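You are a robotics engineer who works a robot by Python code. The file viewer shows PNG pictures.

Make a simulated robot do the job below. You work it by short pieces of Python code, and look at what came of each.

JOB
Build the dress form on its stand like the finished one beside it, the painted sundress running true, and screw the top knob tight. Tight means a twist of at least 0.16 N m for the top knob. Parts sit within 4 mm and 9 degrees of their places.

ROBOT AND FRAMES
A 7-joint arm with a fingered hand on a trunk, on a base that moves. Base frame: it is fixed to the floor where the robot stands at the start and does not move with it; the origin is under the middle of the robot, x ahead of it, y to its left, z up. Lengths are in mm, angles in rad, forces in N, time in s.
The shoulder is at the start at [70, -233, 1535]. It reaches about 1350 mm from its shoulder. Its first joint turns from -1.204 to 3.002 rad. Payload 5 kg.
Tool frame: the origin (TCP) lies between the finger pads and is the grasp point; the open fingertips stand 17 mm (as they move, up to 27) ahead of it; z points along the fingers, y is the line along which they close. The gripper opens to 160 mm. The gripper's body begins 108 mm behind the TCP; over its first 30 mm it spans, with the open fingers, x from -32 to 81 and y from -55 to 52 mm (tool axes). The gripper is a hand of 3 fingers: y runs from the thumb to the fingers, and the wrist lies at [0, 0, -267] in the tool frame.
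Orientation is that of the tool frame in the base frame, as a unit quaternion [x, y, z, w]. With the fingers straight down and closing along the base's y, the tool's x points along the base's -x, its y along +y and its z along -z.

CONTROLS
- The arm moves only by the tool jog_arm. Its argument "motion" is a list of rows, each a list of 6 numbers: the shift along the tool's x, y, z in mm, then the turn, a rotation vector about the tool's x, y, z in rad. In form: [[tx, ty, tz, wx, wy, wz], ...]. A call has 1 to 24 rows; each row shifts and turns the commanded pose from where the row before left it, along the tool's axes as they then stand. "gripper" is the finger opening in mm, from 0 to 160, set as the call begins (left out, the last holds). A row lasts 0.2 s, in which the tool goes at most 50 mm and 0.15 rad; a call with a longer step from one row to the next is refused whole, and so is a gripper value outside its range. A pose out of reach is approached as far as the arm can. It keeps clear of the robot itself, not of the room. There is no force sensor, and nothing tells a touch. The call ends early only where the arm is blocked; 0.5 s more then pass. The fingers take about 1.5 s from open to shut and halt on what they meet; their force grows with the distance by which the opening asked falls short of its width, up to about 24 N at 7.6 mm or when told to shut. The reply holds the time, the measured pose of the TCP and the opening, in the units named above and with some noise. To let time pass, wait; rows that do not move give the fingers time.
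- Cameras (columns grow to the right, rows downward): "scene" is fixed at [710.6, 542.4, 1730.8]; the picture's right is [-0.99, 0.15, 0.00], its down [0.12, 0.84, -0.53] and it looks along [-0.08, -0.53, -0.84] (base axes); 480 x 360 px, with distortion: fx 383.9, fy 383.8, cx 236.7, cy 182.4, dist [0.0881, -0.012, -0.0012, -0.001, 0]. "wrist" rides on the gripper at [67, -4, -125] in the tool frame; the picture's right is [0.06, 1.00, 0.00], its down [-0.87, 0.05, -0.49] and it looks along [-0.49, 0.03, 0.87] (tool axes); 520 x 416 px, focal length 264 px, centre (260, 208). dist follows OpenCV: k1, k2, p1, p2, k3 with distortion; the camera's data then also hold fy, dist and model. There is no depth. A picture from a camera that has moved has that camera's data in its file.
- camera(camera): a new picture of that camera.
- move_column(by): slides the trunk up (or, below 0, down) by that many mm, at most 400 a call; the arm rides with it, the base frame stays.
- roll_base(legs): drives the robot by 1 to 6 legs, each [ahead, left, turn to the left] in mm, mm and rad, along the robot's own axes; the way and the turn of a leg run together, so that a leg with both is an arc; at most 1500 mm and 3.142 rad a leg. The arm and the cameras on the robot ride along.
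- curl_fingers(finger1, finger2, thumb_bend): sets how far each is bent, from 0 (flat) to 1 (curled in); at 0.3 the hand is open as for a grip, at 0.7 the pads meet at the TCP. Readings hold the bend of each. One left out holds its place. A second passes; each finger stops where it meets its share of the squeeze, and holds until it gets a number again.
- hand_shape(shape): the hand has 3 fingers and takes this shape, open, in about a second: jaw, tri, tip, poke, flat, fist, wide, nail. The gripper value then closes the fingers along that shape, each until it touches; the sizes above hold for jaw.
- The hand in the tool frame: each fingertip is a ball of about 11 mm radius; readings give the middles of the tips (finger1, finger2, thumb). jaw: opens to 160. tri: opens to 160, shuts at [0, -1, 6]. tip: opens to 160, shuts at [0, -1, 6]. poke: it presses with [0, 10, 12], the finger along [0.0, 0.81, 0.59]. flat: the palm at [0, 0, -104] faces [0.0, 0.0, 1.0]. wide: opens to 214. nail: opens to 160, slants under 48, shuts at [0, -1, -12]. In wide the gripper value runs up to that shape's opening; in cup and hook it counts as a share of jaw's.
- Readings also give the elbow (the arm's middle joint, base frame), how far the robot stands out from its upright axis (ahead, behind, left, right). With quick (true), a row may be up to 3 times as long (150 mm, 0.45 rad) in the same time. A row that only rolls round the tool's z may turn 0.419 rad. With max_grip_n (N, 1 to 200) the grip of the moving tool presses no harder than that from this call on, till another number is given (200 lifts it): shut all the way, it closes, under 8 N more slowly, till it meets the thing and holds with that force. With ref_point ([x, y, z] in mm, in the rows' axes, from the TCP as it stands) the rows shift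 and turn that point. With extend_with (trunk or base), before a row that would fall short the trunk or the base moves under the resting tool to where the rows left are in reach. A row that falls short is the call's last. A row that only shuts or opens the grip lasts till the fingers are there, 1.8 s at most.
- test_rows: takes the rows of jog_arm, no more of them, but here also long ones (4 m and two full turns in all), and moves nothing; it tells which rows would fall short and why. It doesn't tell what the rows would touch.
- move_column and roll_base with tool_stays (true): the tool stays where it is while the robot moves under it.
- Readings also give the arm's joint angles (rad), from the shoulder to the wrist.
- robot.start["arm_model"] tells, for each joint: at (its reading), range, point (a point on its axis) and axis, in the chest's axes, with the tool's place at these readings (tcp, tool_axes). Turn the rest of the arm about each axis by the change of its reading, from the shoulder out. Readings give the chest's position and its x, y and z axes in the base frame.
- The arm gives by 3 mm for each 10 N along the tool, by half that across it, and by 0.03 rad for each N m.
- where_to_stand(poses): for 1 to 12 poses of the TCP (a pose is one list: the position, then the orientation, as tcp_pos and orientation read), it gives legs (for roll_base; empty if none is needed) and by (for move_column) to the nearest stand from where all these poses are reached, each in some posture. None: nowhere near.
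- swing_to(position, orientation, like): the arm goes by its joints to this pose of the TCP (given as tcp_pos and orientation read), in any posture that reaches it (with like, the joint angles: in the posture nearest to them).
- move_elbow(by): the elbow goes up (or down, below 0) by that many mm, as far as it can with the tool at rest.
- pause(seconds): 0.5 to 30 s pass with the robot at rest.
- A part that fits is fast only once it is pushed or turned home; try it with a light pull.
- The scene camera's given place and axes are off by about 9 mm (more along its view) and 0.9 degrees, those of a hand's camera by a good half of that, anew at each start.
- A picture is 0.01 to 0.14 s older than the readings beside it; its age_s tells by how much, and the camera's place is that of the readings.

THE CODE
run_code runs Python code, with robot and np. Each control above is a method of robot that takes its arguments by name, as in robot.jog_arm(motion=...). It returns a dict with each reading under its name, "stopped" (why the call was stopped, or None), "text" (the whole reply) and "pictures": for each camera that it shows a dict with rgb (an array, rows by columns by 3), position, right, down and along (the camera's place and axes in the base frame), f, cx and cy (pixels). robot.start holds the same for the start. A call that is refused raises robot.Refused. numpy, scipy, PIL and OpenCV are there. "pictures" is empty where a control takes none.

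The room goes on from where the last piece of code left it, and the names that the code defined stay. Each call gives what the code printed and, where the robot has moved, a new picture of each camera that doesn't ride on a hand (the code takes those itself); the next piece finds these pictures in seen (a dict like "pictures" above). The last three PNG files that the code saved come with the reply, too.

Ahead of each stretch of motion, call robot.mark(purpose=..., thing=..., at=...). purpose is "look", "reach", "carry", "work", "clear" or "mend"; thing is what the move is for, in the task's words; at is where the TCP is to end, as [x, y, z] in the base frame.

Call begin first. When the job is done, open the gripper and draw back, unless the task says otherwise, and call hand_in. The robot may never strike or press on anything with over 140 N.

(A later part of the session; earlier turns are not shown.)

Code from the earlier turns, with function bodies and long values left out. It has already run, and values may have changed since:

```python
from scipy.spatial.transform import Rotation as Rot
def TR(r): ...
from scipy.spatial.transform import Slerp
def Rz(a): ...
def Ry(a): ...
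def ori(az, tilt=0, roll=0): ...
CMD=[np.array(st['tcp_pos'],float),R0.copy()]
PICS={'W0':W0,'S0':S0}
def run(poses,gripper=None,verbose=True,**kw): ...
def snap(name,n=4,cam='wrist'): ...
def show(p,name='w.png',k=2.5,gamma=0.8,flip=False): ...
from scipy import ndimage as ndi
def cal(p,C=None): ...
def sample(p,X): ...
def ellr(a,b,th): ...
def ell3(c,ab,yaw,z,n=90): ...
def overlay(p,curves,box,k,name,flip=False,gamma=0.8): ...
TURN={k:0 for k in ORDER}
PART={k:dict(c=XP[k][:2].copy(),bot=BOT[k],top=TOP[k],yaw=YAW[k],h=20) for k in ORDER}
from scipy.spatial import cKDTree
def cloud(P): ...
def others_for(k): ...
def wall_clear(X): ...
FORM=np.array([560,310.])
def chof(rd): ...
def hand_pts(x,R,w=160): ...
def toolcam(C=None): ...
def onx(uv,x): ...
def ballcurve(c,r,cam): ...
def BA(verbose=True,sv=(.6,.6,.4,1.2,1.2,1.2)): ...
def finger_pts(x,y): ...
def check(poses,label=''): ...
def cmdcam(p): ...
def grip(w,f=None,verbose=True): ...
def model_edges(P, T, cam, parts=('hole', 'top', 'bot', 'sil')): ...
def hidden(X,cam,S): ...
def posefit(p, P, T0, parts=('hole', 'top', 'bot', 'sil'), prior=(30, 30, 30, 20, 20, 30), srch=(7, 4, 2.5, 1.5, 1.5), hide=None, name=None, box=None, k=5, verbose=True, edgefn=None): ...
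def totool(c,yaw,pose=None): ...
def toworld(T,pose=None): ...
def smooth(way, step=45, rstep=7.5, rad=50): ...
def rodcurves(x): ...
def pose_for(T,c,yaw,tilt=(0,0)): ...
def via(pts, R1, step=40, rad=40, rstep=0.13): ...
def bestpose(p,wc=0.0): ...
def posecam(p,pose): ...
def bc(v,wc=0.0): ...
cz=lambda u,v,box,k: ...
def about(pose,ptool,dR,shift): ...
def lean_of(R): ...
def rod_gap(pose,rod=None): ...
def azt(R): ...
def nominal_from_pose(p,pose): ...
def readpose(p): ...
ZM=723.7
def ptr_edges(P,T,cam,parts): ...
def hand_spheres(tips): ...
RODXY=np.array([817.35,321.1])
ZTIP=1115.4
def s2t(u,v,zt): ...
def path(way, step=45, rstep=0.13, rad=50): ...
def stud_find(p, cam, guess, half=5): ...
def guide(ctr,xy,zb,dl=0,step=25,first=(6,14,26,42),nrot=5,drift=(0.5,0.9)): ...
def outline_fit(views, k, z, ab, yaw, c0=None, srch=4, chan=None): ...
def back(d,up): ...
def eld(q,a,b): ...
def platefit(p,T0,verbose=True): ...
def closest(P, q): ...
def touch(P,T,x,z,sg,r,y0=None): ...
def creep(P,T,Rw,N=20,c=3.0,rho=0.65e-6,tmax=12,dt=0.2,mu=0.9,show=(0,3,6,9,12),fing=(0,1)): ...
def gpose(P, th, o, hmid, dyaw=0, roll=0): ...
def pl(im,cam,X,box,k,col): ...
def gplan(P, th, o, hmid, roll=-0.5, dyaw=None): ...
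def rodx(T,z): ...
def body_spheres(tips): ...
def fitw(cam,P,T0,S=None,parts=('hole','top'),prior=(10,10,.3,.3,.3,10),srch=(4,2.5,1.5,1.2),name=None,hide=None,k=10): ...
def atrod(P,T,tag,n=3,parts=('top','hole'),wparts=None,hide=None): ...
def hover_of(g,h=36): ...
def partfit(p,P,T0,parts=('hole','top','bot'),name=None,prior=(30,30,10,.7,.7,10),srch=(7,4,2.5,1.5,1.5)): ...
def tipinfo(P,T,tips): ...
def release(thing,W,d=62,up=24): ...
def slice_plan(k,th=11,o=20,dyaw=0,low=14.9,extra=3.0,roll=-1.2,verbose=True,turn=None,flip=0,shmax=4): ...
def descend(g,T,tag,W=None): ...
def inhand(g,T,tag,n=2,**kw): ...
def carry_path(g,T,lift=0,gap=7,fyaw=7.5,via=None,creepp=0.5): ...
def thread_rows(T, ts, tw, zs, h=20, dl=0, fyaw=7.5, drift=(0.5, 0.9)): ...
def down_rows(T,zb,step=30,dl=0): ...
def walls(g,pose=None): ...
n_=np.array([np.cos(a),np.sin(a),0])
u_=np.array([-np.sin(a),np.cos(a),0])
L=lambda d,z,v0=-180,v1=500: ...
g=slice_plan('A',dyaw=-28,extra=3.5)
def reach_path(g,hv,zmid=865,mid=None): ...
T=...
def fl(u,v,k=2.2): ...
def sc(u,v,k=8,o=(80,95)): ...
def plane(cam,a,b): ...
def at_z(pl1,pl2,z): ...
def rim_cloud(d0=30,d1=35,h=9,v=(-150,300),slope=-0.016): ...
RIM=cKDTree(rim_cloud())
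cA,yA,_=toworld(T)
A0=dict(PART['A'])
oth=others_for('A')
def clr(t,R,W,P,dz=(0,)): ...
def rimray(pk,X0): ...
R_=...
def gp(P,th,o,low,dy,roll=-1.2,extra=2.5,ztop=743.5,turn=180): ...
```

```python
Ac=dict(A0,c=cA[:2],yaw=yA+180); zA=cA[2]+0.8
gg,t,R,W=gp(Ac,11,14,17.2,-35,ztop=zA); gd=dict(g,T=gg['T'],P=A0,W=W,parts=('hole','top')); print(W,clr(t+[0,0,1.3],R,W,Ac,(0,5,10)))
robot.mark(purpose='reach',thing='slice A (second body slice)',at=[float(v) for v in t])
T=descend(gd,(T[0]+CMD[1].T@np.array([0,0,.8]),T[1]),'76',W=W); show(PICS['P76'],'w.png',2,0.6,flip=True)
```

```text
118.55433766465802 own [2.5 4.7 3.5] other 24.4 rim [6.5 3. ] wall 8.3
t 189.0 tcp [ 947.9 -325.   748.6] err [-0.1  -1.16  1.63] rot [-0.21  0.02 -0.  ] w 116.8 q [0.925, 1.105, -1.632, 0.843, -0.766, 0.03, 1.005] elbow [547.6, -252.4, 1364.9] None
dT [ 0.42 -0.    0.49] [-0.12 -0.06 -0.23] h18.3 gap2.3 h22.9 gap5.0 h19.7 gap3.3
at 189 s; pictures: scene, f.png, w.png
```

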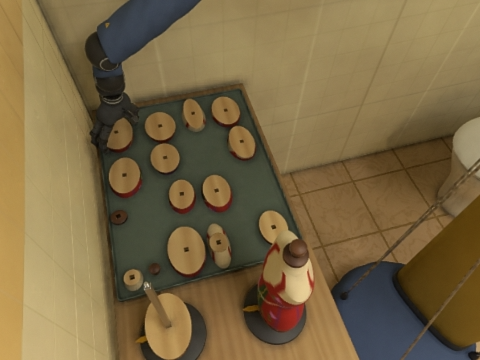

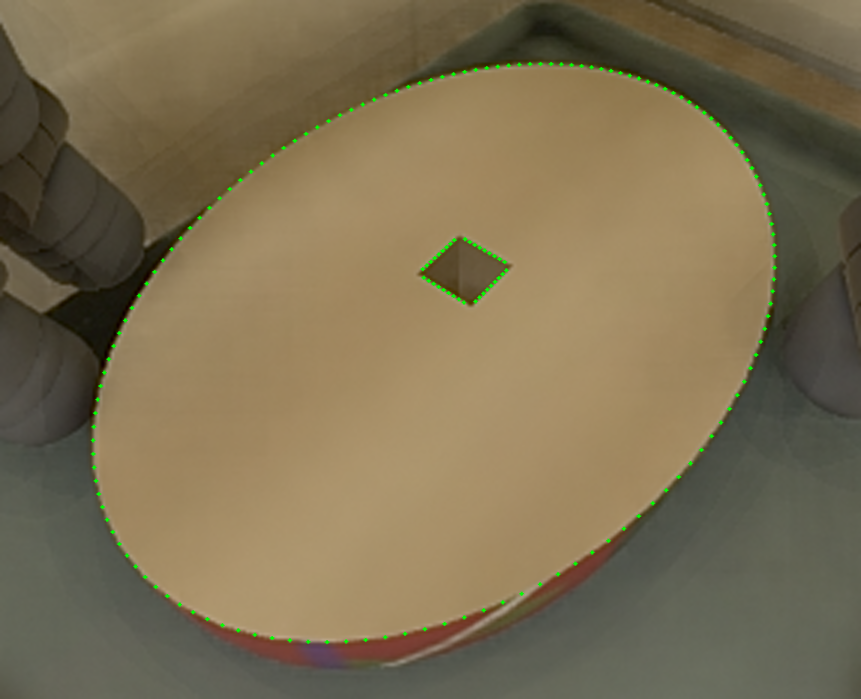

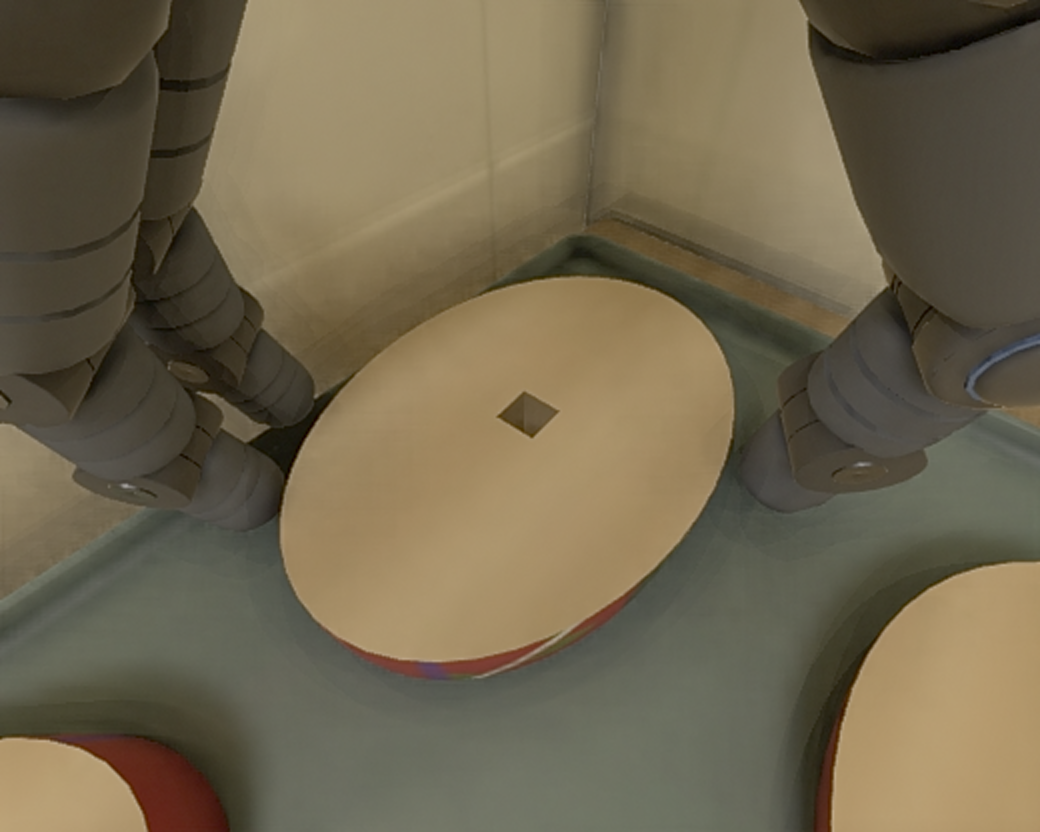

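```python
grip(0,12); T=inhand(gd,T,'77')
c,yw,_=toworld(T); cg=np.r_[cA[:2]-9*n_[:2],c[2]]; dyw=(yA+27)-yw; print(c,yw,dyw)
ps=[]
for s_,u in((.35,.03),(.8,.2),(1,.47),(1,.74),(1,.93),(1,1)):
    R=Rz(dyw*u)@CMD[1]; ps.append((c+(cg-c)*s_-R@T[0],R))
robot.mark(purpose='work',thing='slice A (second body slice)',at=[float(v) for v in ps[-1][0]])
run(ps); T=inhand(gd,T,'78',srch=(8,5,2.5,1.5,1.5)); print(toworld(T))
```

```text
grip t 190.8 w 102.9 tips [[15.0, 62.3, 7.1], [-15.2, 60.2, 6.2], [0.0, -66.0, 4.8]] bend [0.44, 0.46, 0.44] err [ 0.5  -1.86  1.73] None
T [-13.51  -4.33   7.67] turn [-0.28 -0.08 -1.06] h16.5 gap-3.3 h23.0 gap-2.7 h19.1 gap-3.0
[ 955.41 -337.24  741.93] -169.1742223234574 25.90433698087611
t 192.3 tcp [ 936.6 -330.1  749.1] err [ 1.16 -1.5   2.13] rot [-0.07 -0.2   0.15] w 101.4 q [0.96, 1.166, -1.756, 0.92, -0.635, 0.126, 0.621] elbow [534.8, -275.3, 1383.9] None
T [-13.61  -4.91   7.75] turn [-0.31  0.04 -1.34] h16.5 gap-2.6 h23.0 gap-2.9 h19.1 gap-3.5
(array([ 947.88, -338.01,  741.85]), np.float64(-142.99482115739727), array([-0.  , -0.05]))
at 192 s; pictures: scene, f.png
```

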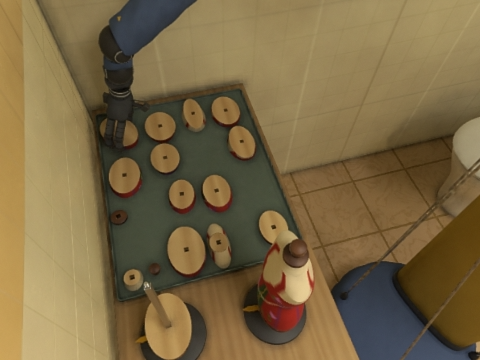

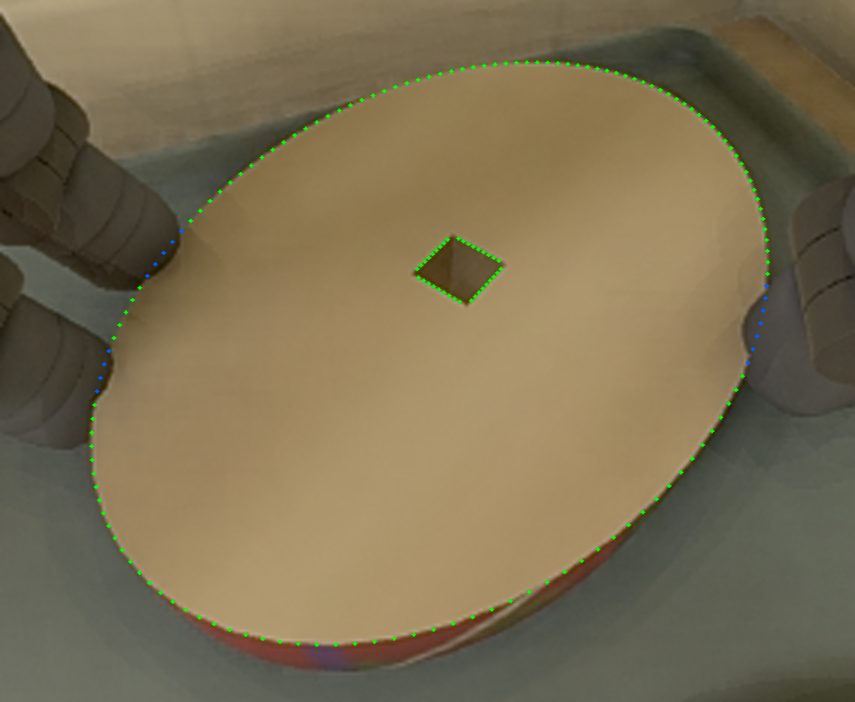

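```python
c,yw,_=toworld(T); PART['A']=dict(A0,c=c[:2],yaw=yw+180)
g=slice_plan('A',dyaw=-10,extra=5,shmax=1); t,R=pose_for(g['T'],c,yw); g['W']=115; print(clr(t+[0,0,1.6],R,115,PART['A']))
a=CMD[0].copy(); sl=Slerp([0,1],Rot.from_matrix([CMD[1],R])); ps=[(a+(t-a)*s,sl(s).as_matrix()) for s in(0,.15,.45,.75,.95,1)]
for q in ps[1:4]: print(clr(q[0]+[0,0,1.6],q[1],115,PART['A']))
robot.mark(purpose='reach',thing='slice A (second body slice)',at=[float(v) for v in t])
run(ps,gripper=115,max_grip_n=200); T=inhand(g,g['T'],'79',srch=(7,4,2.5,1.5,1.5))
```

```text
A az -43.0 w 100.3 W 114.0 shift 0.5 own [8.6 5.5 5.9] other [31.4 60.4 13.2] rod@palm [-41.68   0.83] h15.2 gap8.9 h20.9 gap5.5 h16.2 gap6.2
own [9.4 6.  6.7] other 13.0 rim [22.9  5.9] wall 25.2
own [4.7 6.1 1. ] other 20.6 rim [43.4 20.4] wall 38.8
own [6.8 6.6 3.1] other 23.1 rim [35.7 14.9] wall 33.3
own [8.4 6.5 5.2] other 20.4 rim [28.5  9.5] wall 28.5
t 194.8 tcp [ 932.7 -325.   745.3] err [-0.69 -2.35  0.93] rot [ 0.04 -0.01  0.11] w 113.9 q [0.918, 1.143, -1.644, 0.913, -0.742, 0.017, 0.993] elbow [536.0, -269.9, 1373.8] None
T [-20.79  -2.15   6.99] turn [-0.16 -0.36 -0.02] h14.9 gap9.5 h21.0 gap5.0 h17.1 gap6.0
at 195 s; pictures: scene, f.png
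```

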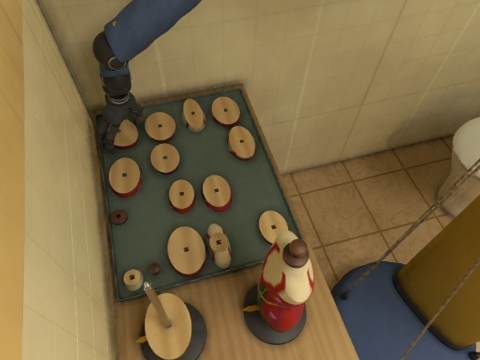

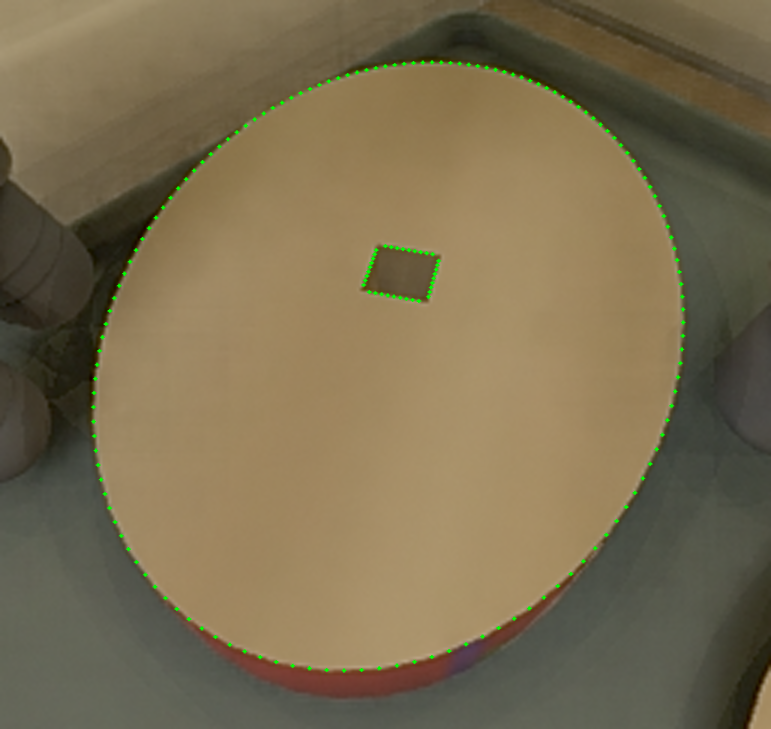

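```python
def shut(dz=0,f=22):
    if abs(dz)<.3: return grip(0,f)
    r=run([(CMD[0]+[0,0,dz],CMD[1])]*5,gripper=0,max_grip_n=f); print(r['fingertips']); return r
shut(-0.9); T=inhand(g,T,'80')
tr,Rr=pose_for(T,[*RODXY,ZTIP+20+7],7.5)
robot.mark(purpose='carry',thing='slice A (second body slice)',at=[float(v) for v in tr])
r=run([(CMD[0]+d,CMD[1]) for d in([0,0,5],[-1,1,18],[-5,4,34])]); T=inhand(g,T,'81')
def carry_path(g,T,lift=0,gap=7,fyaw=7.5,via=None,creepp=0.5):
    Tp=(T[0]+[-.3,0,.2],Ry(creepp)@T[1]); h=g['P']['h']
    tr,Rr=pose_for(Tp,[*RODXY,ZTIP+h+gap+1.5],fyaw); y0=toworld(T)[1]; d=(fyaw-y0+90)%360-90   # turn to the left by up to 270
    Rm=pose_for(Tp,[0,0,0],y0+d*.55)[1]; a=CMD[0]; c0=a+CMD[1]@T[0]; way=[]
    if lift: way.append((a+[0,0,lift+14],CMD[1],14))
    mid=(a+tr)/2 if via is None else np.r_[np.array(via,float),0]; mid[2]=a[2]+(tr[2]-a[2])*.66+15
    u=np.r_[(tr-mid)[:2]/np.linalg.norm((tr-mid)[:2]),0]
    way+=[(mid,Rm,140),(tr-u*70+[0,0,22],pose_for(Tp,[0,0,0],y0+d*.93)[1],60),(tr+[0,0,16],Rr,14),(tr,Rr)]
    ps=path(way,rstep=0.146)
    if lift: ps=[(a+[0,0,5],CMD[1])]+ps
    C=np.array([t+R@T[0] for t,R in ps]); dr=np.hypot(*(C[:,:2]-RODXY).T); low=C[:,2]-h<ZTIP+3
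    print('carry n',len(ps),'rod gap',(dr[low]-g['P']['top'][0]-9).min().round(),'model gap',(np.hypot(*(C[:,:2]-FORM).T)-75-g['P']['top'][0]).min().round(),'hand-wall',round(min(min(w.min() for w in wall_clear(hand_pts(t,R,g['w']))) for t,R in ps)-10),'end',np.round(azt(Rr),1))
    return ps
ps=carry_path(g,T,via=(835,-20)); ok=check(ps)
```

```text
t 196.9 tcp [ 931.8 -325.2  744.6] err [-1.59 -2.55  1.13] rot [ 0.05 -0.02 -0.03] w 90.9 q [0.916, 1.14, -1.642, 0.909, -0.74, 0.021, 0.993] elbow [537.5, -266.7, 1369.2] None
[[14.4, 53.7, 6.7], [-15.1, 58.6, 5.4], [0.3, -59.7, 5.9]]
T [-21.46  -2.55   5.46] turn [-0.06 -0.29 -0.48] h13.3 gap-3.4 h20.2 gap-2.8 h14.3 gap-3.5
t 198.0 tcp [ 927.7 -320.5  779. ] err [-0.69 -1.85  1.53] rot [-0.1  -0.09 -0.04] w 90.3 q [0.969, 1.197, -1.662, 1.009, -0.773, -0.014, 1.018] elbow [526.1, -285.8, 1398.9] None
T [-21.53  -2.78   5.72] turn [ 0.1   0.23 -0.61] h14.1 gap-3.1 h20.1 gap-4.5 h14.2 gap-3.7
carry n 20 rod gap 74.0 model gap 110.0 hand-wall 38 end [106.9  11.8]
 n 20 err 0.0 arm clear [ 75. 323. 266.] hand-model 155 swing 98..128 marg [1.43 1.15 0.88 0.66 0.05 1.87 2.03] qend [ 1.52  0.92 -1.56  1.75 -1.4   0.11 -0.65]
    every row is in reach
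at 198 s; pictures: scene, f.png
```

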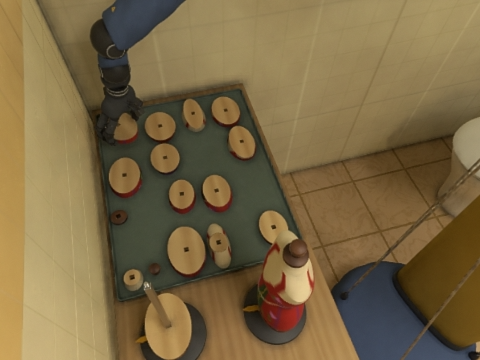

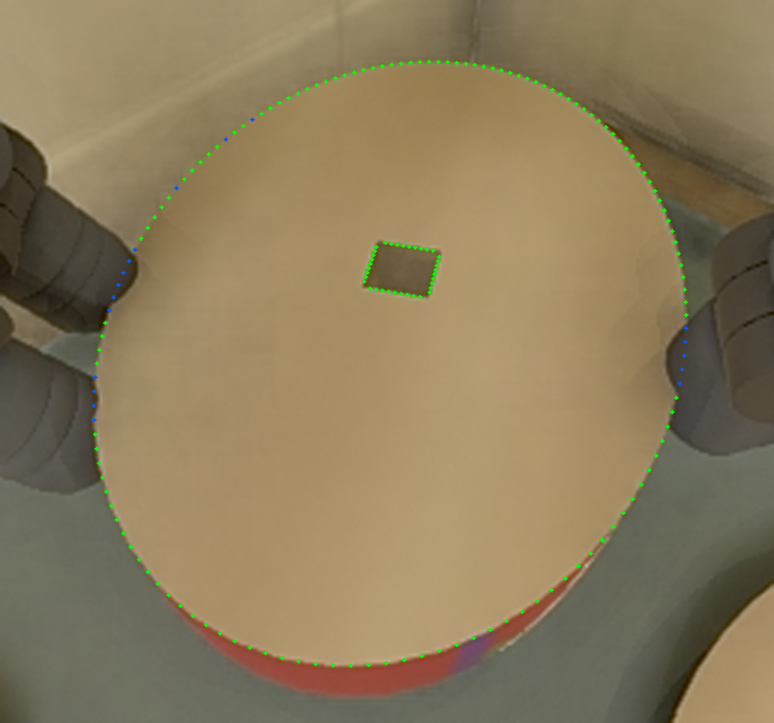

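```python
r=run(ps); T,ts,tw=atrod(g['P'],T,'82',n=2,wparts=('top','hole')); print(rodx(T,-104),tipinfo(g['P'],T,r['fingertips']))
```

```text
t 202.9 tcp [ 822.8  299.6 1144.9] err [ 1.42  0.88 -0.43] rot [-0.31  0.33 -0.04] w 90.3 q [1.705, 0.913, -1.84, 1.778, -1.248, 0.18, -0.6] elbow [654.7, -142.9, 1576.2] None
T [-22.16  -2.88   6.  ] | cmd (array([ 817.34,  321.46, 1143.89]), np.float64(7.592921812938593), array([ 0.04, -0.41])) | read [ 818.42  322.63 1143.5 ] 7.6 [ 0.2  -0.22]
scene [ 819.24  321.58 1143.41] yaw 7.6 158 0.1 off rod: scene [1.89 0.48] read [1.07 1.53]
[-44.17   0.01] h14.3 gap-2.7 h20.4 gap-4.4 h14.2 gap-3.6
at 203 s; pictures: scene, f.png, s.png
```

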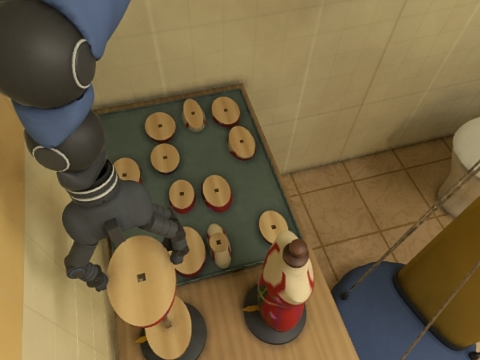

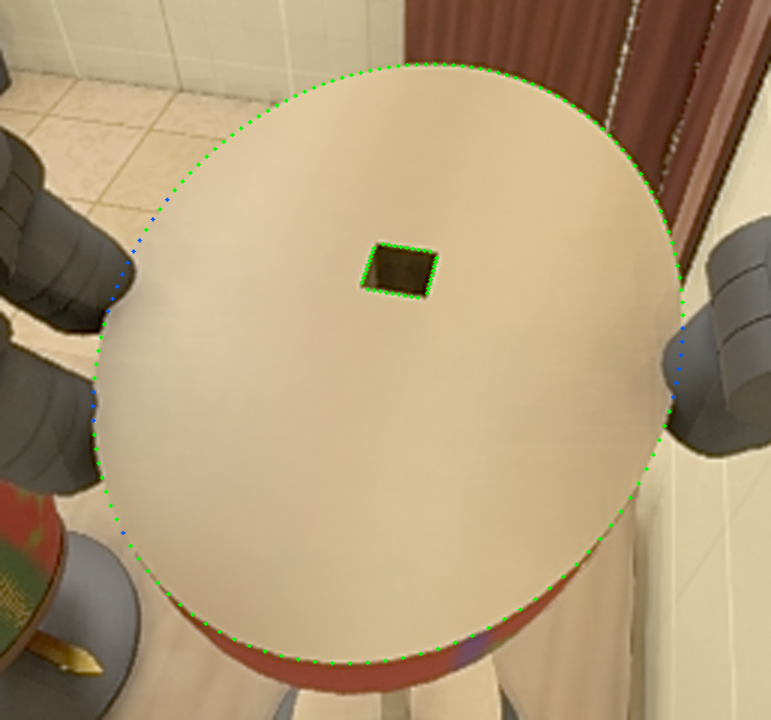

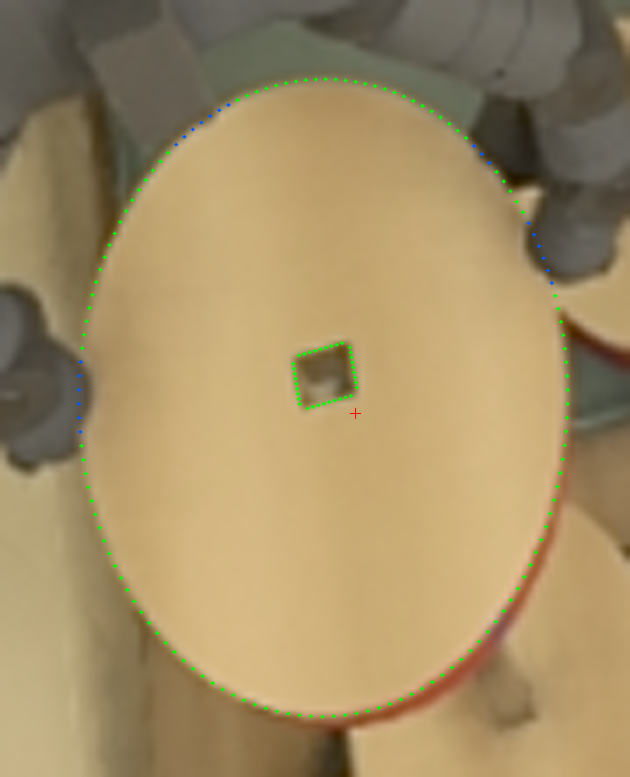

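```python
def thread_and_seat(g,T,ts,tw,ztop,tag,dl=1.2,zs=(1140,1132,1124,1117,1109,1099,1088)):
    r=run(thread_rows(T,ts,tw,zs)); g['parts']=('top',); T2=inhand(g,T,tag+'a',srch=(2.5,1.5,1.2))
    d=np.linalg.norm(T2[0]-T[0]); e=(TR(r)[0]-CMD[0])[2]
    if d>1.5 or e>2.5: print('NOT THREADED?',d,e); return T2,False
    ps=down_rows(T2,ztop+0.8,dl=dl)
    if not check(ps): return T2,False
    r=run(ps); T2=inhand(g,T2,tag+'b',srch=(2.5,1.5,1.2)); print('seat',toworld(T2,bestpose(PICS['P'+tag+'b']))); return T2,True
T,ok=thread_and_seat(g,T,ts,tw,850,'83',dl=1.5)
```

```text
t 204.7 tcp [ 819.9  299.  1087.8] err [ 0.02  1.25 -2.19] rot [ 0.26  0.42 -0.11] w 89.9 q [1.649, 0.904, -1.876, 1.761, -1.176, 0.14, -0.616] elbow [659.9, -131.5, 1555.3] None
T [-22.27  -2.99   5.92] turn [ 0.24  0.06 -0.8 ] h14.4 gap-2.6 h20.4 gap-4.3 h14.2 gap-3.7
 n 11 err 0.0 arm clear [ 76. 163.  17.] hand-model 125 swing 110..117 marg [1.33 1.2  0.61 0.76 0.31 1.88 2.24] qend [ 1.36  0.8  -1.96  1.53 -0.88  0.05 -0.77]
    every row is in reach
t 207.1 tcp [820.6 298.9 852.4] err [0.39 0.59 0.69] rot [-0.19 -0.03 -0.18] w 89.8 q [1.354, 0.803, -1.957, 1.525, -0.881, 0.038, -0.764] elbow [670.8, -90.2, 1436.4] None
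T [-22.55  -3.17   6.01] turn [ 0.15  0.04 -1.07] h14.8 gap-4.6 h20.4 gap-4.0 h14.2 gap-3.8
seat (array([816.69, 321.79, 851.82]), np.float64(7.694350303502064), array([ 0.47, -1.62]))
at 207 s; pictures: scene, f.png
```

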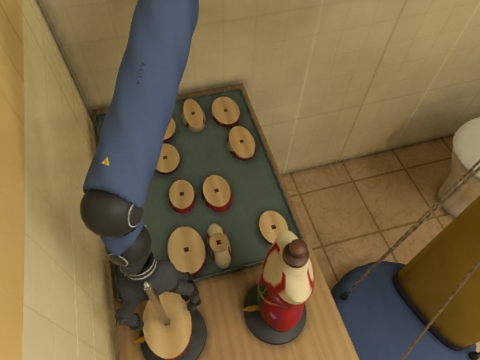

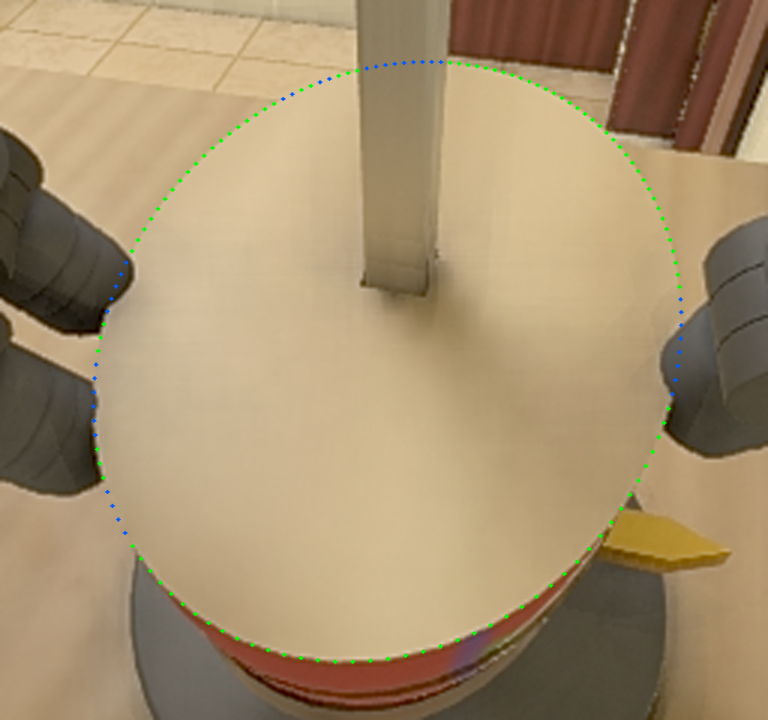

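```python
def rim_line(p0,az,length,h=9,wd=4.5):
    d=np.array([np.cos(np.radians(az)),np.sin(np.radians(az)),0]); m=np.array([-d[1],d[0],0]); V=np.arange(0,length,1.)
    return np.vstack([np.r_[p0,0]+np.outer(V,d)+m*o+[0,0,ZM+z] for o,z in[(0,h),(wd/2,h),(wd,h),(wd,h-3),(wd,h-6),(0,h-3)]])
# outer top edges, going round with the inside on the left
pY=lambda n,u:(n*n_+u*u_)[:2]
RIMS=np.vstack([rim_cloud(v=(-150,520)),rim_line(pY(985,97.0),187.5-0.55,540),rim_line(pY(448.8,101),-82.5,700)])
RIM=cKDTree(RIMS)
print(PART['knob'],PART['M'],PART['N'])
def scan(k,dys,os_,th=11,low=14.7,turn=None,flip=0,extra=2.5):
    global oth
    oth=others_for(k); P=PART[k]
    for dy in dys:
        for o in os_:
            gg,t,R,W=gp(P,th,o,low,dy,turn=(TURN[k] if turn is None else turn)+flip,extra=extra); own=cKDTree(cloud(P)); out=[]
            for x,y,r in((15,W/2+11,11),(-15,W/2+11,11),(0,-W/2-12,12)):
                Fp=np.vstack([finger_pts(x,y)@R.T+t+[0,0,z] for z in(0,5,10)]); nail=np.array([[x,y+np.sign(y)*7.5,6+12.8 if r==11 else 16]])@R.T+t
                out.append((own.query(Fp)[0].min()-r,oth.query(Fp)[0].min()-r,min(RIM.query(Fp)[0].min()-r,RIM.query(nail)[0].min()-1),wall_clear(Fp)[1].min()-23))
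            o_=np.array(out); print(dy,o,'az %.0f W %.0f'%(azt(R)[0],W),'own',o_[:,0].round(1),'other',o_[:,1].round(1),'rim',o_[:,2].round(1),'wall %.0f'%o_[:,3].min(),creep(P,gg['T'],R,N=20,c=.4,show=(0,),tmax=0).split()[-1])
scan('L',(-30,-38,-46,-54,-62,-75,-90),(14,20))
s=cal(snap('S84',3,'scene')); c=cal(PICS['S65']); overlay(cal(PICS['S66'] if 'S66' in PICS else PICS['S56']),[(RIMS[i:i+1],(255,0,0)) for i in range(0,len(RIMS),60)],(80,80,320,320),4,'s.png');
```

```text
{'c': array([853.58, 155.66]), 'bot': (10, 10), 'top': (16, 16), 'yaw': 0, 'h': 34} {'c': array([677.1 , 104.44]), 'bot': (69, 31.6), 'top': (28, 27), 'yaw': 7, 'h': 20} {'c': array([912.96, 166.25]), 'bot': (28, 27), 'top': (22, 22), 'yaw': 7, 'h': 20}
-30 14 az -53 W 113 own [2.5 4.7 3.2] other [26.3  3.3 -8. ] rim [13.8 39.9 93.8] wall 134 r0.45
-30 20 az -53 W 108 own [2.5 2.6 2.1] other [ 32.    7.7 -10.3] rim [ 9.3 35.3 87. ] wall 137 r0.53
-38 14 az -45 W 118 own [2.5 5.3 3.5] other [36.   8.7 -3. ] rim [  6.6  30.4 103.7] wall 138 r0.52
-38 20 az -45 W 113 own [2.4 3.1 2.3] other [41.9 14.2 -6. ] rim [ 2.8 26.4 96.7] wall 143 r0.60
-46 14 az -37 W 123 own [2.5 5.4 3.5] other [46.2 16.8  2.9] rim [  0.5  21.3 113.5] wall 143 r0.57
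-46 20 az -37 W 117 own [2.4 2.9 2.2] other [52.2 22.9 -0.6] rim [ -2.2  18.3 106.4] wall 148 r0.66
-54 14 az -29 W 127 own [2.4 4.9 3.2] other [56.8 26.9  9.7] rim [ -3.7  13.5 123.1] wall 150 r0.60
-54 20 az -29 W 122 own [2.8 2.5 2.1] other [62.8 33.   5.7] rim [ -4.9  11.1 116.3] wall 155 r0.71
-62 14 az -21 W 131 own [2.4 3.5 2.5] other [67.6 37.9 17.8] rim [ -5.    7.5 132.1] wall 158 r0.61
-62 20 az -21 W 129 own [4.4 2.5 2.9] other [71.8 43.9 12.8] rim [ -5.1   4.7 127. ] wall 163 r0.74
-75 14 az -8 W 140 own [4.9 2.4 3.3] other [60.4 56.4 35.1] rim [ -5.   -0.3 146.6] wall 174 r0.55
-75 20 az -8 W 140 own [8.1 2.5 4.9] other [56.6 62.3 29.4] rim [ -4.9  -0.3 144.1] wall 179 r0.70
-90 14 az 7 W 150 own [9.6 2.5 6.4] other [40.2 66.9 23.2] rim [ -4.9   0.8 159.8] wall 195 r0.38
-90 20 az 7 W 149 own [12.4  2.5  8.2] other [35.2 61.6 22.8] rim [ -4.9   0.8 159.9] wall 201 r0.55
at 207 s; pictures: s.png
```

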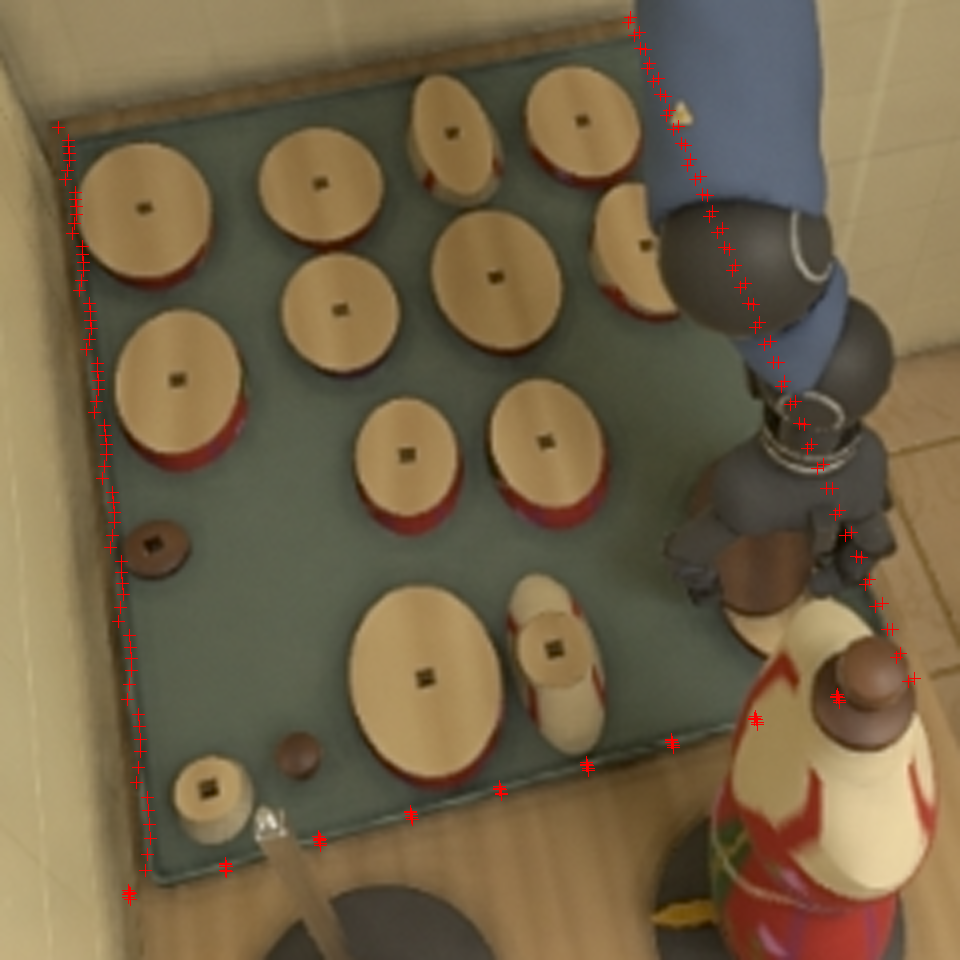

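```python
scan('L',(14,20,26,32,38,44),(14,20))
print(); scan('L',(-42,-46),(6,10),th=14)
```

```text
14 14 az -97 W 111 own [8.5 2.5 5.6] other [-2.3 25.8 -8.4] rim [60.5 89.7 42.6] wall 121 r0.32
14 20 az -97 W 111 own [9.9 2.5 6.5] other [-6.7 20.3 -5.7] rim [54.6 83.7 36.7] wall 120 r0.39
20 14 az -103 W 114 own [9.6 2.5 6.3] other [ 3.  32.6 -4.9] rim [68.1 96.4 35.4] wall 119 r0.37
20 20 az -103 W 114 own [11.1  2.5  7.2] other [-2.5 26.8 -1.9] rim [62.2 90.5 29.6] wall 118 r0.45
26 14 az -109 W 118 own [10.7  2.5  7.1] other [ 9.9 39.7 -0.8] rim [ 76.1 103.2  28.2] wall 118 r0.42
26 20 az -109 W 118 own [12.2  2.4  8. ] other [ 3.8 33.7  2.4] rim [70.2 97.2 22.4] wall 117 r0.50
32 14 az -115 W 122 own [11.7  2.4  7.7] other [17.4 46.9  3.8] rim [ 84.4 110.   20.8] wall 118 r0.47
32 20 az -115 W 122 own [13.2  2.4  8.8] other [11.4 40.8  7.3] rim [ 78.5 104.1  15.2] wall 117 r0.56
38 14 az -121 W 126 own [12.6  2.4  8.3] other [25.5 54.2  8.9] rim [ 92.9 116.8  13.5] wall 119 r0.51
38 20 az -121 W 126 own [14.1  2.4  9.5] other [19.5 48.1 12.6] rim [ 87.2 111.    8.1] wall 117 r0.60
44 14 az -127 W 131 own [13.3  2.4  8.9] other [34.  61.6 14.7] rim [101.6 123.5   6.5] wall 121 r0.55
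44 20 az -127 W 131 own [14.8  2.4 10.2] other [28.  55.4 19.2] rim [ 96.  117.9   1.4] wall 118 r0.65

-42 6 az -41 W 125 own [2.5 8.3 5.2] other [33.2  5.1  5. ] rim [  8.7  31.4 117.1] wall 135 r0.44
-42 10 az -41 W 123 own [2.5 7.  4.4] other [37.   8.7  2.6] rim [  5.9  28.6 112.9] wall 138 r0.49
-46 6 az -37 W 128 own [2.5 8.5 5.3] other [38.2  9.1  8.3] rim [  5.1  26.5 122. ] wall 137 r0.45
-46 10 az -37 W 126 own [2.5 7.  4.4] other [42.1 13.   5.9] rim [  2.7  24.  117.8] wall 140 r0.51
at 207 s; pictures: none, as the robot has not moved
```

```python
def slice_plan2(k,dyaw,o,th=11,low=14.7,gapf=2.7,gapt=2.7,turn=None,roll=-1.2):
    global oth
    P=PART[k]; oth=others_for(k); gg=gplan(P,th,o,low+15*np.sin(np.radians(th))+.4+roll/57.3*55,roll=roll,dyaw=dyaw); yaw=P['yaw']-(TURN[k] if turn is None else turn)
    yf=gg['ys'][:2].max()+gapf; yt=gg['ys'][2]-gapt; W=yf-yt-23; sh=(yf-11+yt+12)/2
    T=(gg['T'][0]-[0,sh,0],gg['T'][1]); t,R=pose_for(T,[*P['c'],743.5],yaw); tips=[(15,W/2+11,6),(-15,W/2+11,6),(0,-W/2-12,5)]
    ot_=[oth.query(np.vstack([finger_pts(x,y)@R.T+t+[0,0,z] for z in(0,5,10)]))[0].min()-11.5 for x,y,_ in tips]
    print(k,'az %.0f W %.1f sh %.1f'%(azt(R)[0],W,sh),clr(t,R,W,P,(0,5,10)),np.round(ot_,1),tipinfo(P,T,tips),rodx(T,-104))
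    return dict(k=k,T=T,t=t,R=R,W=W,w=gg['w'],yaw=yaw,P=P,parts=('hole','top'))
def stack_gap(ps,W,ztop):
    m=1e9; mr=1e9
    for t,R in ps:
        S=np.vstack([body_spheres([(15,W/2+11,6),(-15,W/2+11,6),(0,-W/2-12,5)]),[[68,-4,-130,20],[68,-4,-150,20],[48,-4,-150,14]]]); X=S[:,:3]@R.T+t; d=(X[:,:2]-RODXY)@Rz(7.5)[:2,:2]; r=np.hypot(*d.T)
        dr=r-ellr(53,74,np.arctan2(d[:,1],d[:,0])); dz=X[:,2]-ztop; m=min(m,(np.hypot(np.clip(dr,0,None),np.clip(dz,0,None))-S[:,3]).min())
        mr=min(mr,(np.hypot(r,np.clip(X[:,2]-ZTIP,0,None))-7-S[:,3]).min())
    return round(m),round(mr)
g=slice_plan2('L',26,18.5); hv=hover_of(g,38)
a=CMD[0].copy(); R0_=CMD[1].copy(); b=back(62,22)
rel=[(a,R0_)]+[(a+(b-a)*s,R0_) for s in(.2,.62)]+[(b,Rz(-5)@R0_),(b+[-1,-27,8],Rz(-13)@R0_),(b+[-4,-48,13],Rz(-21.4)@R0_),(b+[-6,-60,15],Rz(-29)@R0_)]
sv=(CMD[0].copy(),CMD[1].copy()); CMD[0],CMD[1]=rel[-1]
ps=path([([795,105,880],ori(-5,12),60),(hv+[0,-12,45],Rz(12)@g['R'],30),(hv+[0,0,8],g['R'],6),(hv,g['R'])],rstep=0.149)
CMD[0],CMD[1]=sv; print(len(ps),stack_gap(rel[3:]+ps+[(g['t'],g['R'])],g['W'],850)); check(rel+ps+[(g['t'],g['R'])])
```

```text
L az -109 W 112.8 sh 2.7 own [12.   2.6  2.6] other 4.3 rim [71.8 98.8] wall 116.1 [ 4.9 34.7  4.8] h15.0 gap12.0 h20.7 gap2.6 h16.0 gap2.7 [-40.17   3.84]
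24 (16, 56)
 n 32 err 0.0 arm clear [ 69. 119.  19.] hand-model 126 swing 110..117 marg [1.59 1.2  0.6  0.69 0.17 1.51 0.07] qend [ 1.02  0.85 -1.65  1.46 -1.21 -0.37  2.89]
    every row is in reach
at 207 s; pictures: scene
```

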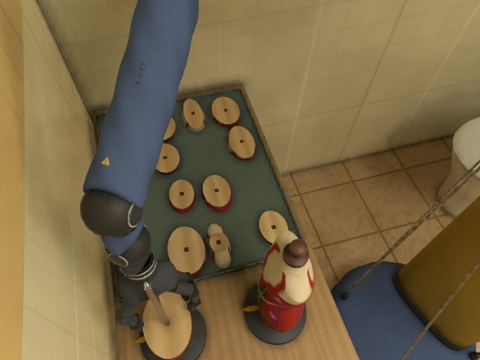

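```python
robot.mark(purpose='clear',thing='slice A (second body slice)',at=[float(v) for v in rel[-1][0]])
run(rel,gripper=g['W'],max_grip_n=200); p=snap('P85',2); show(p,'a.png',2,0.6,flip=True)
robot.mark(purpose='reach',thing='slice L (third body slice)',at=[float(v) for v in g['t']])
def hover(g,ps,tag):
    run(ps); p=snap('P'+tag,4)
    T=partfit(p,g['P'],totool([*g['P']['c'],742],g['yaw']),parts=g['parts'],name='f.png'); print(toworld(T),g['P']['c'],g['yaw']); show(p,'w.png',2,0.6,flip=True)
    return (T[0]+CMD[1].T@np.array([0,0,.5]),T[1])
T=hover(g,ps,'86')
```

```text
t 210.8 tcp [831.1 177.1 889. ] err [-0.94 -1.83  0.29] rot [0.09 0.   0.19] w 113.0 q [1.347, 1.042, -1.892, 1.662, -0.869, -0.052, -0.4] elbow [611.6, -205.4, 1453.4] None
t 216.6 tcp [771.9 130.1 786. ] err [-0.29 -0.31  2.14] rot [-0.14  0.08  0.18] w 113.0 q [1.051, 0.876, -1.632, 1.527, -1.278, -0.377, 2.93] elbow [619.6, -141.2, 1340.3] None
(array([767.25, 111.35, 742.3 ]), np.float64(-173.29373880029254), array([-0.13,  0.05])) [767.48 111.33] -172.7
at 217 s; pictures: scene, a.png, f.png, w.png
```

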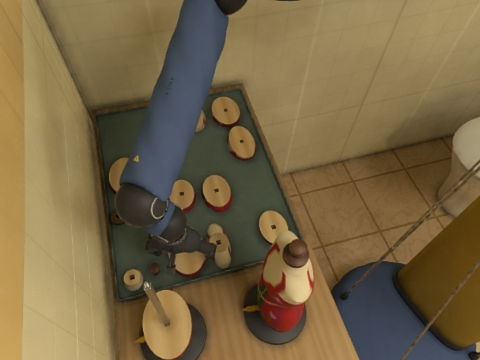

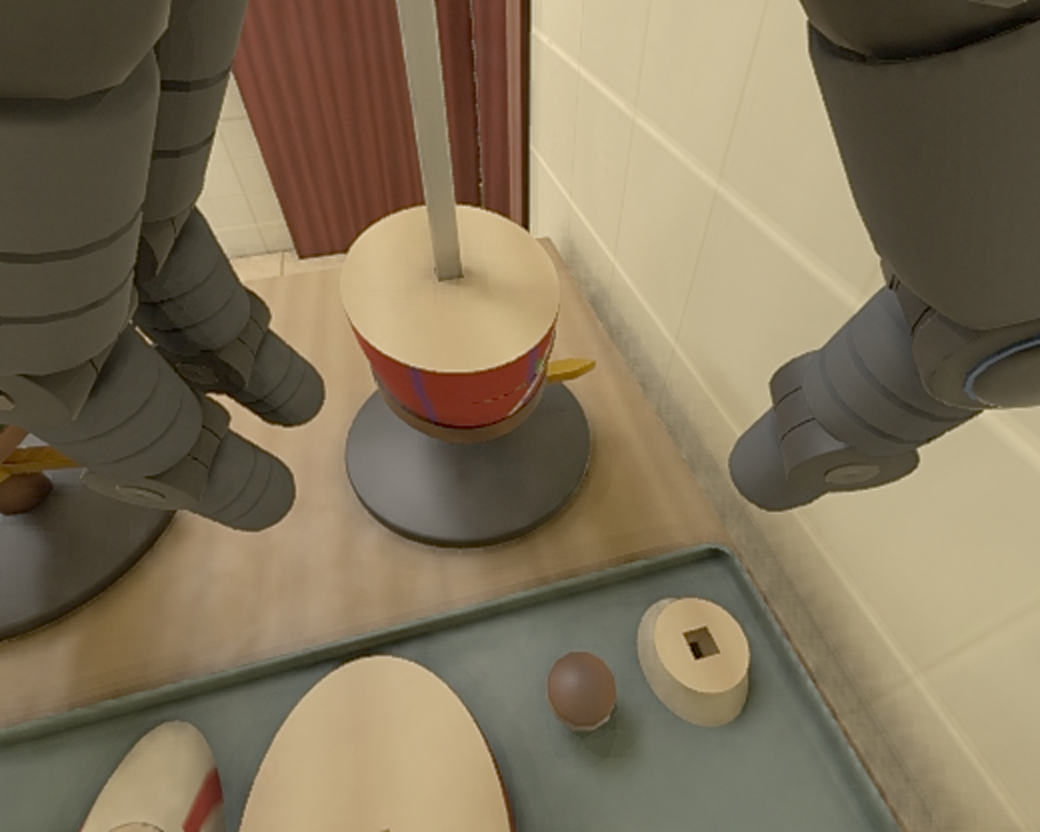

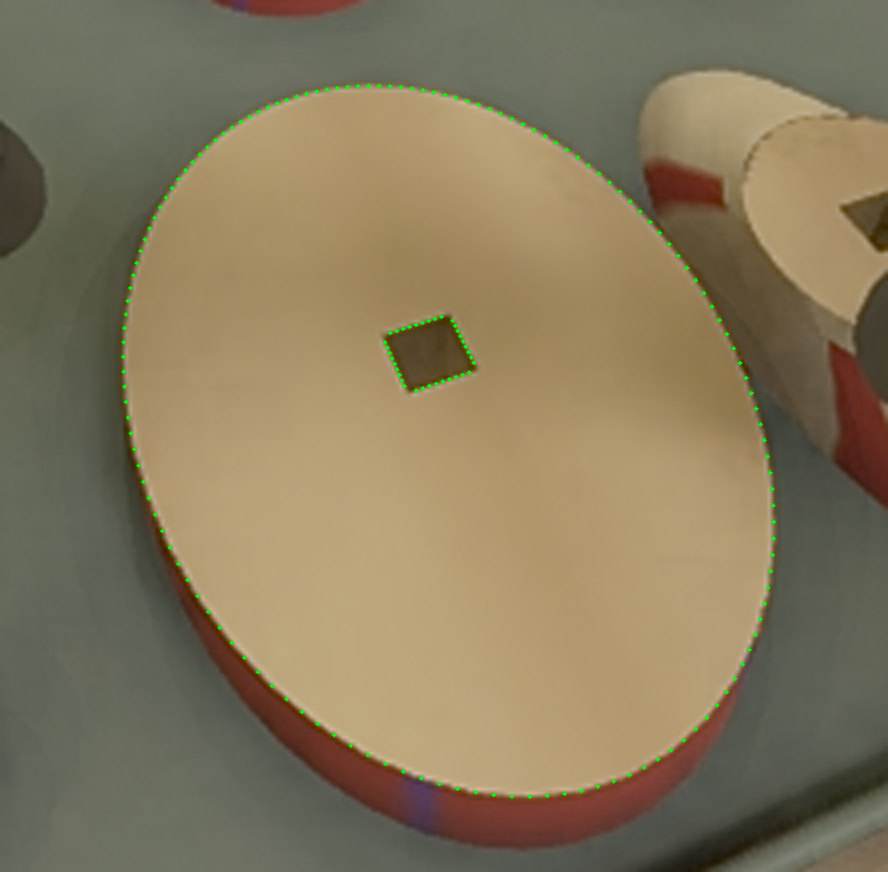

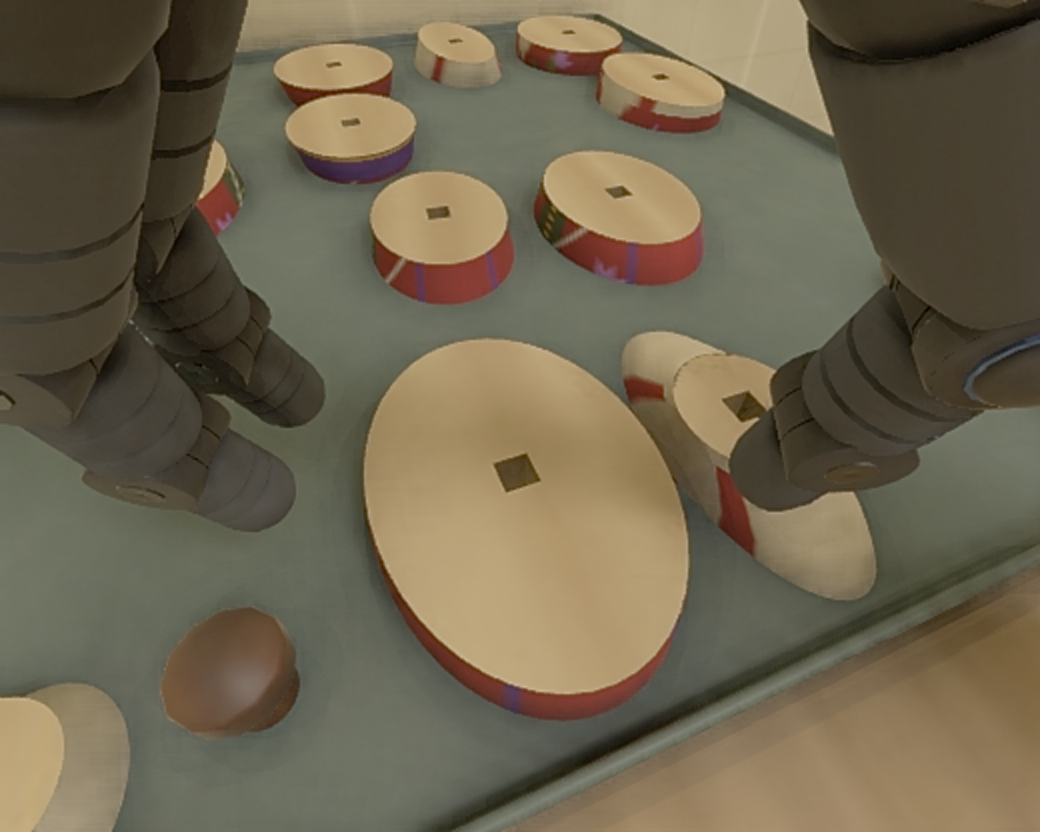

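```python
p=PICS['P86']; cam=cmdcam(p); dz=-1.3
kc=PART['knob']['c']; c,yw,_=toworld(T); t,R=pose_for(g['T'],c,yw); W=g['W']
cv=[(ell3(kc,(16,16),0,ZM+z+dz,60),(0,255,0)) for z in(27,)]+[(ell3(kc,(9.5,9.5),0,ZM+dz,60),(0,255,255))]+[(ell3(PART['M']['c'],ab,7,ZM+z+dz,100),(0,255,0)) for ab,z in(((69,31.6),0),((28,27),20))]
for x,y,z in((15,W/2+11,6),(-15,W/2+11,6),(0,-W/2-12,5)):
    X=t+R@[x,y,z]; cv.append((ell3(X[:2],(11.5,11.5),0,X[2],40),(255,0,0)))
X=t+R@finger_pts(15,W/2+11)[3]; cv.append((ell3(X[:2],(11.5,11.5),0,X[2],40),(255,255,0))); print(X, np.hypot(*(X[:2]-kc))-16-11.5)
overlay(cam,cv,(40,140,480,416),2.6,'w.png',flip=True,gamma=.6);
```

```text
[843.24 122.86 750.89] 6.892643010620461
at 217 s; pictures: w.png
```

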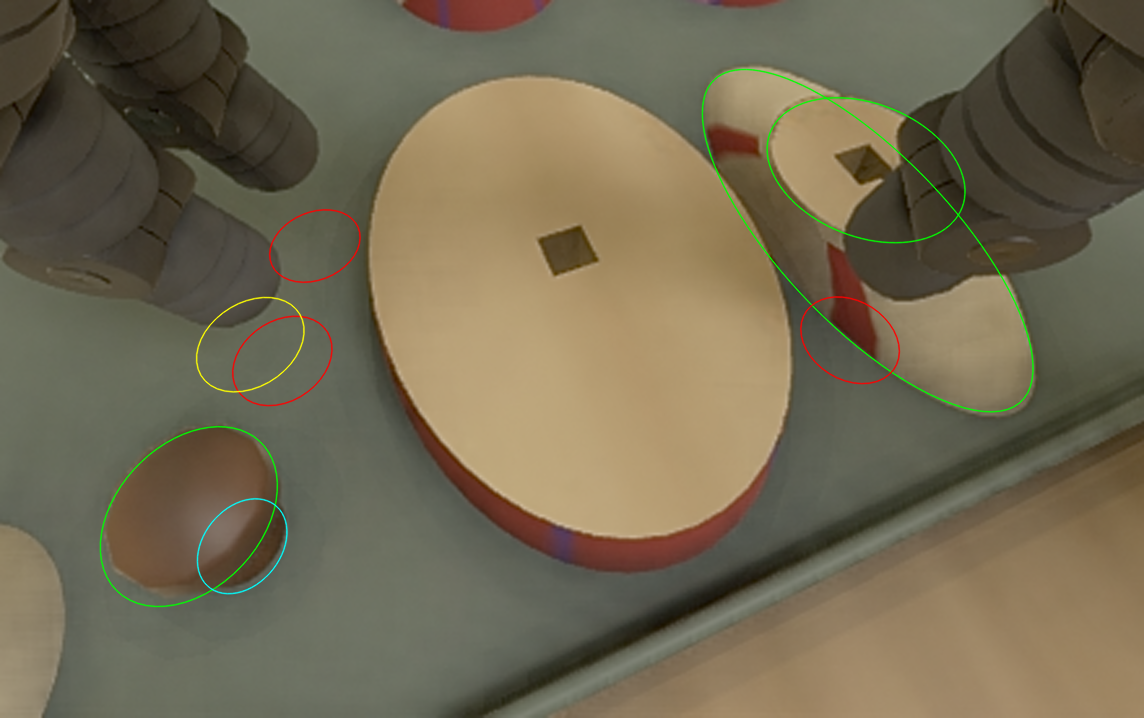

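```python
NAME={'F':'lowest','A':'second','L':'third','H':'fourth','J':'fifth','I':'sixth','K':'seventh','E':'eighth','B':'ninth','D':'tenth','G':'eleventh','C':'twelfth','M':'shoulder','N':'neck'}
def thing(g): return 'slice %s (%s body slice)'%(g['k'],NAME[g['k']])
def pick(g,T,tag,lift=([0,0,5],[0,0,18],[0,0,34]),f=22):
    T=descend(g,T,tag+'a'); d=(CMD[1]@(T[0]-g['T'][0]))
    if np.abs(d[:2]).max()>2.5 or abs(d[2])>2: print('OFF',d); return T,False
    shut(d[2]-0.3 if abs(d[2]-0.3)>0.7 else 0,f); T=inhand(g,T,tag+'b',srch=(7,4,2.5,1.5,1.5))
    tr,Rr=pose_for(T,[*RODXY,ZTIP+20+7],7.5); robot.mark(purpose='carry',thing=thing(g),at=[float(v) for v in tr])
    if lift: run([(CMD[0]+d,CMD[1]) for d in lift]); T=inhand(g,T,tag+'c')
    return T,True
T,ok=pick(g,T,'87',lift=([0,0,5],[0,-1,20],[0,-6,40]))
```

```text
t 218.8 tcp [771.8 128.5 745.3] err [-0.35 -1.88  0.14] rot [-0.12  0.2   0.28] w 113.0 q [1.016, 0.843, -1.651, 1.454, -1.215, -0.377, 2.894] elbow [616.9, -126.3, 1321.8] None
dT [ 0.19 -0.12 -0.11] [-0.17 -0.01  0.17] h14.8 gap11.5 h19.4 gap1.7 h15.8 gap2.1
grip t 219.9 w 100.7 tips [[14.5, 54.5, 5.5], [-15.2, 63.3, 7.0], [-0.5, -67.3, 4.6]] bend [0.48, 0.44, 0.44] err [-0.45 -2.08  0.44] None
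T [-18.22  -0.23   5.74] turn [ 0.18  0.14 -0.24] h15.2 gap1.7 h19.7 gap0.0 h16.1 gap-0.3
t 221.4 tcp [770.9 124.2 785.5] err [-1.25 -0.18  0.34] rot [0.04 0.17 0.28] w 39.1 q [1.044, 0.887, -1.625, 1.531, -1.274, -0.377, 2.93] elbow [617.4, -147.1, 1344.0] None
T [-19.97   1.57  11.88] turn [ 3.81 -7.89 -6.88] h27.6 gap5.2 h30.0 gap13.8 h26.2 gap16.2
at 222 s; pictures: scene, f.png
```

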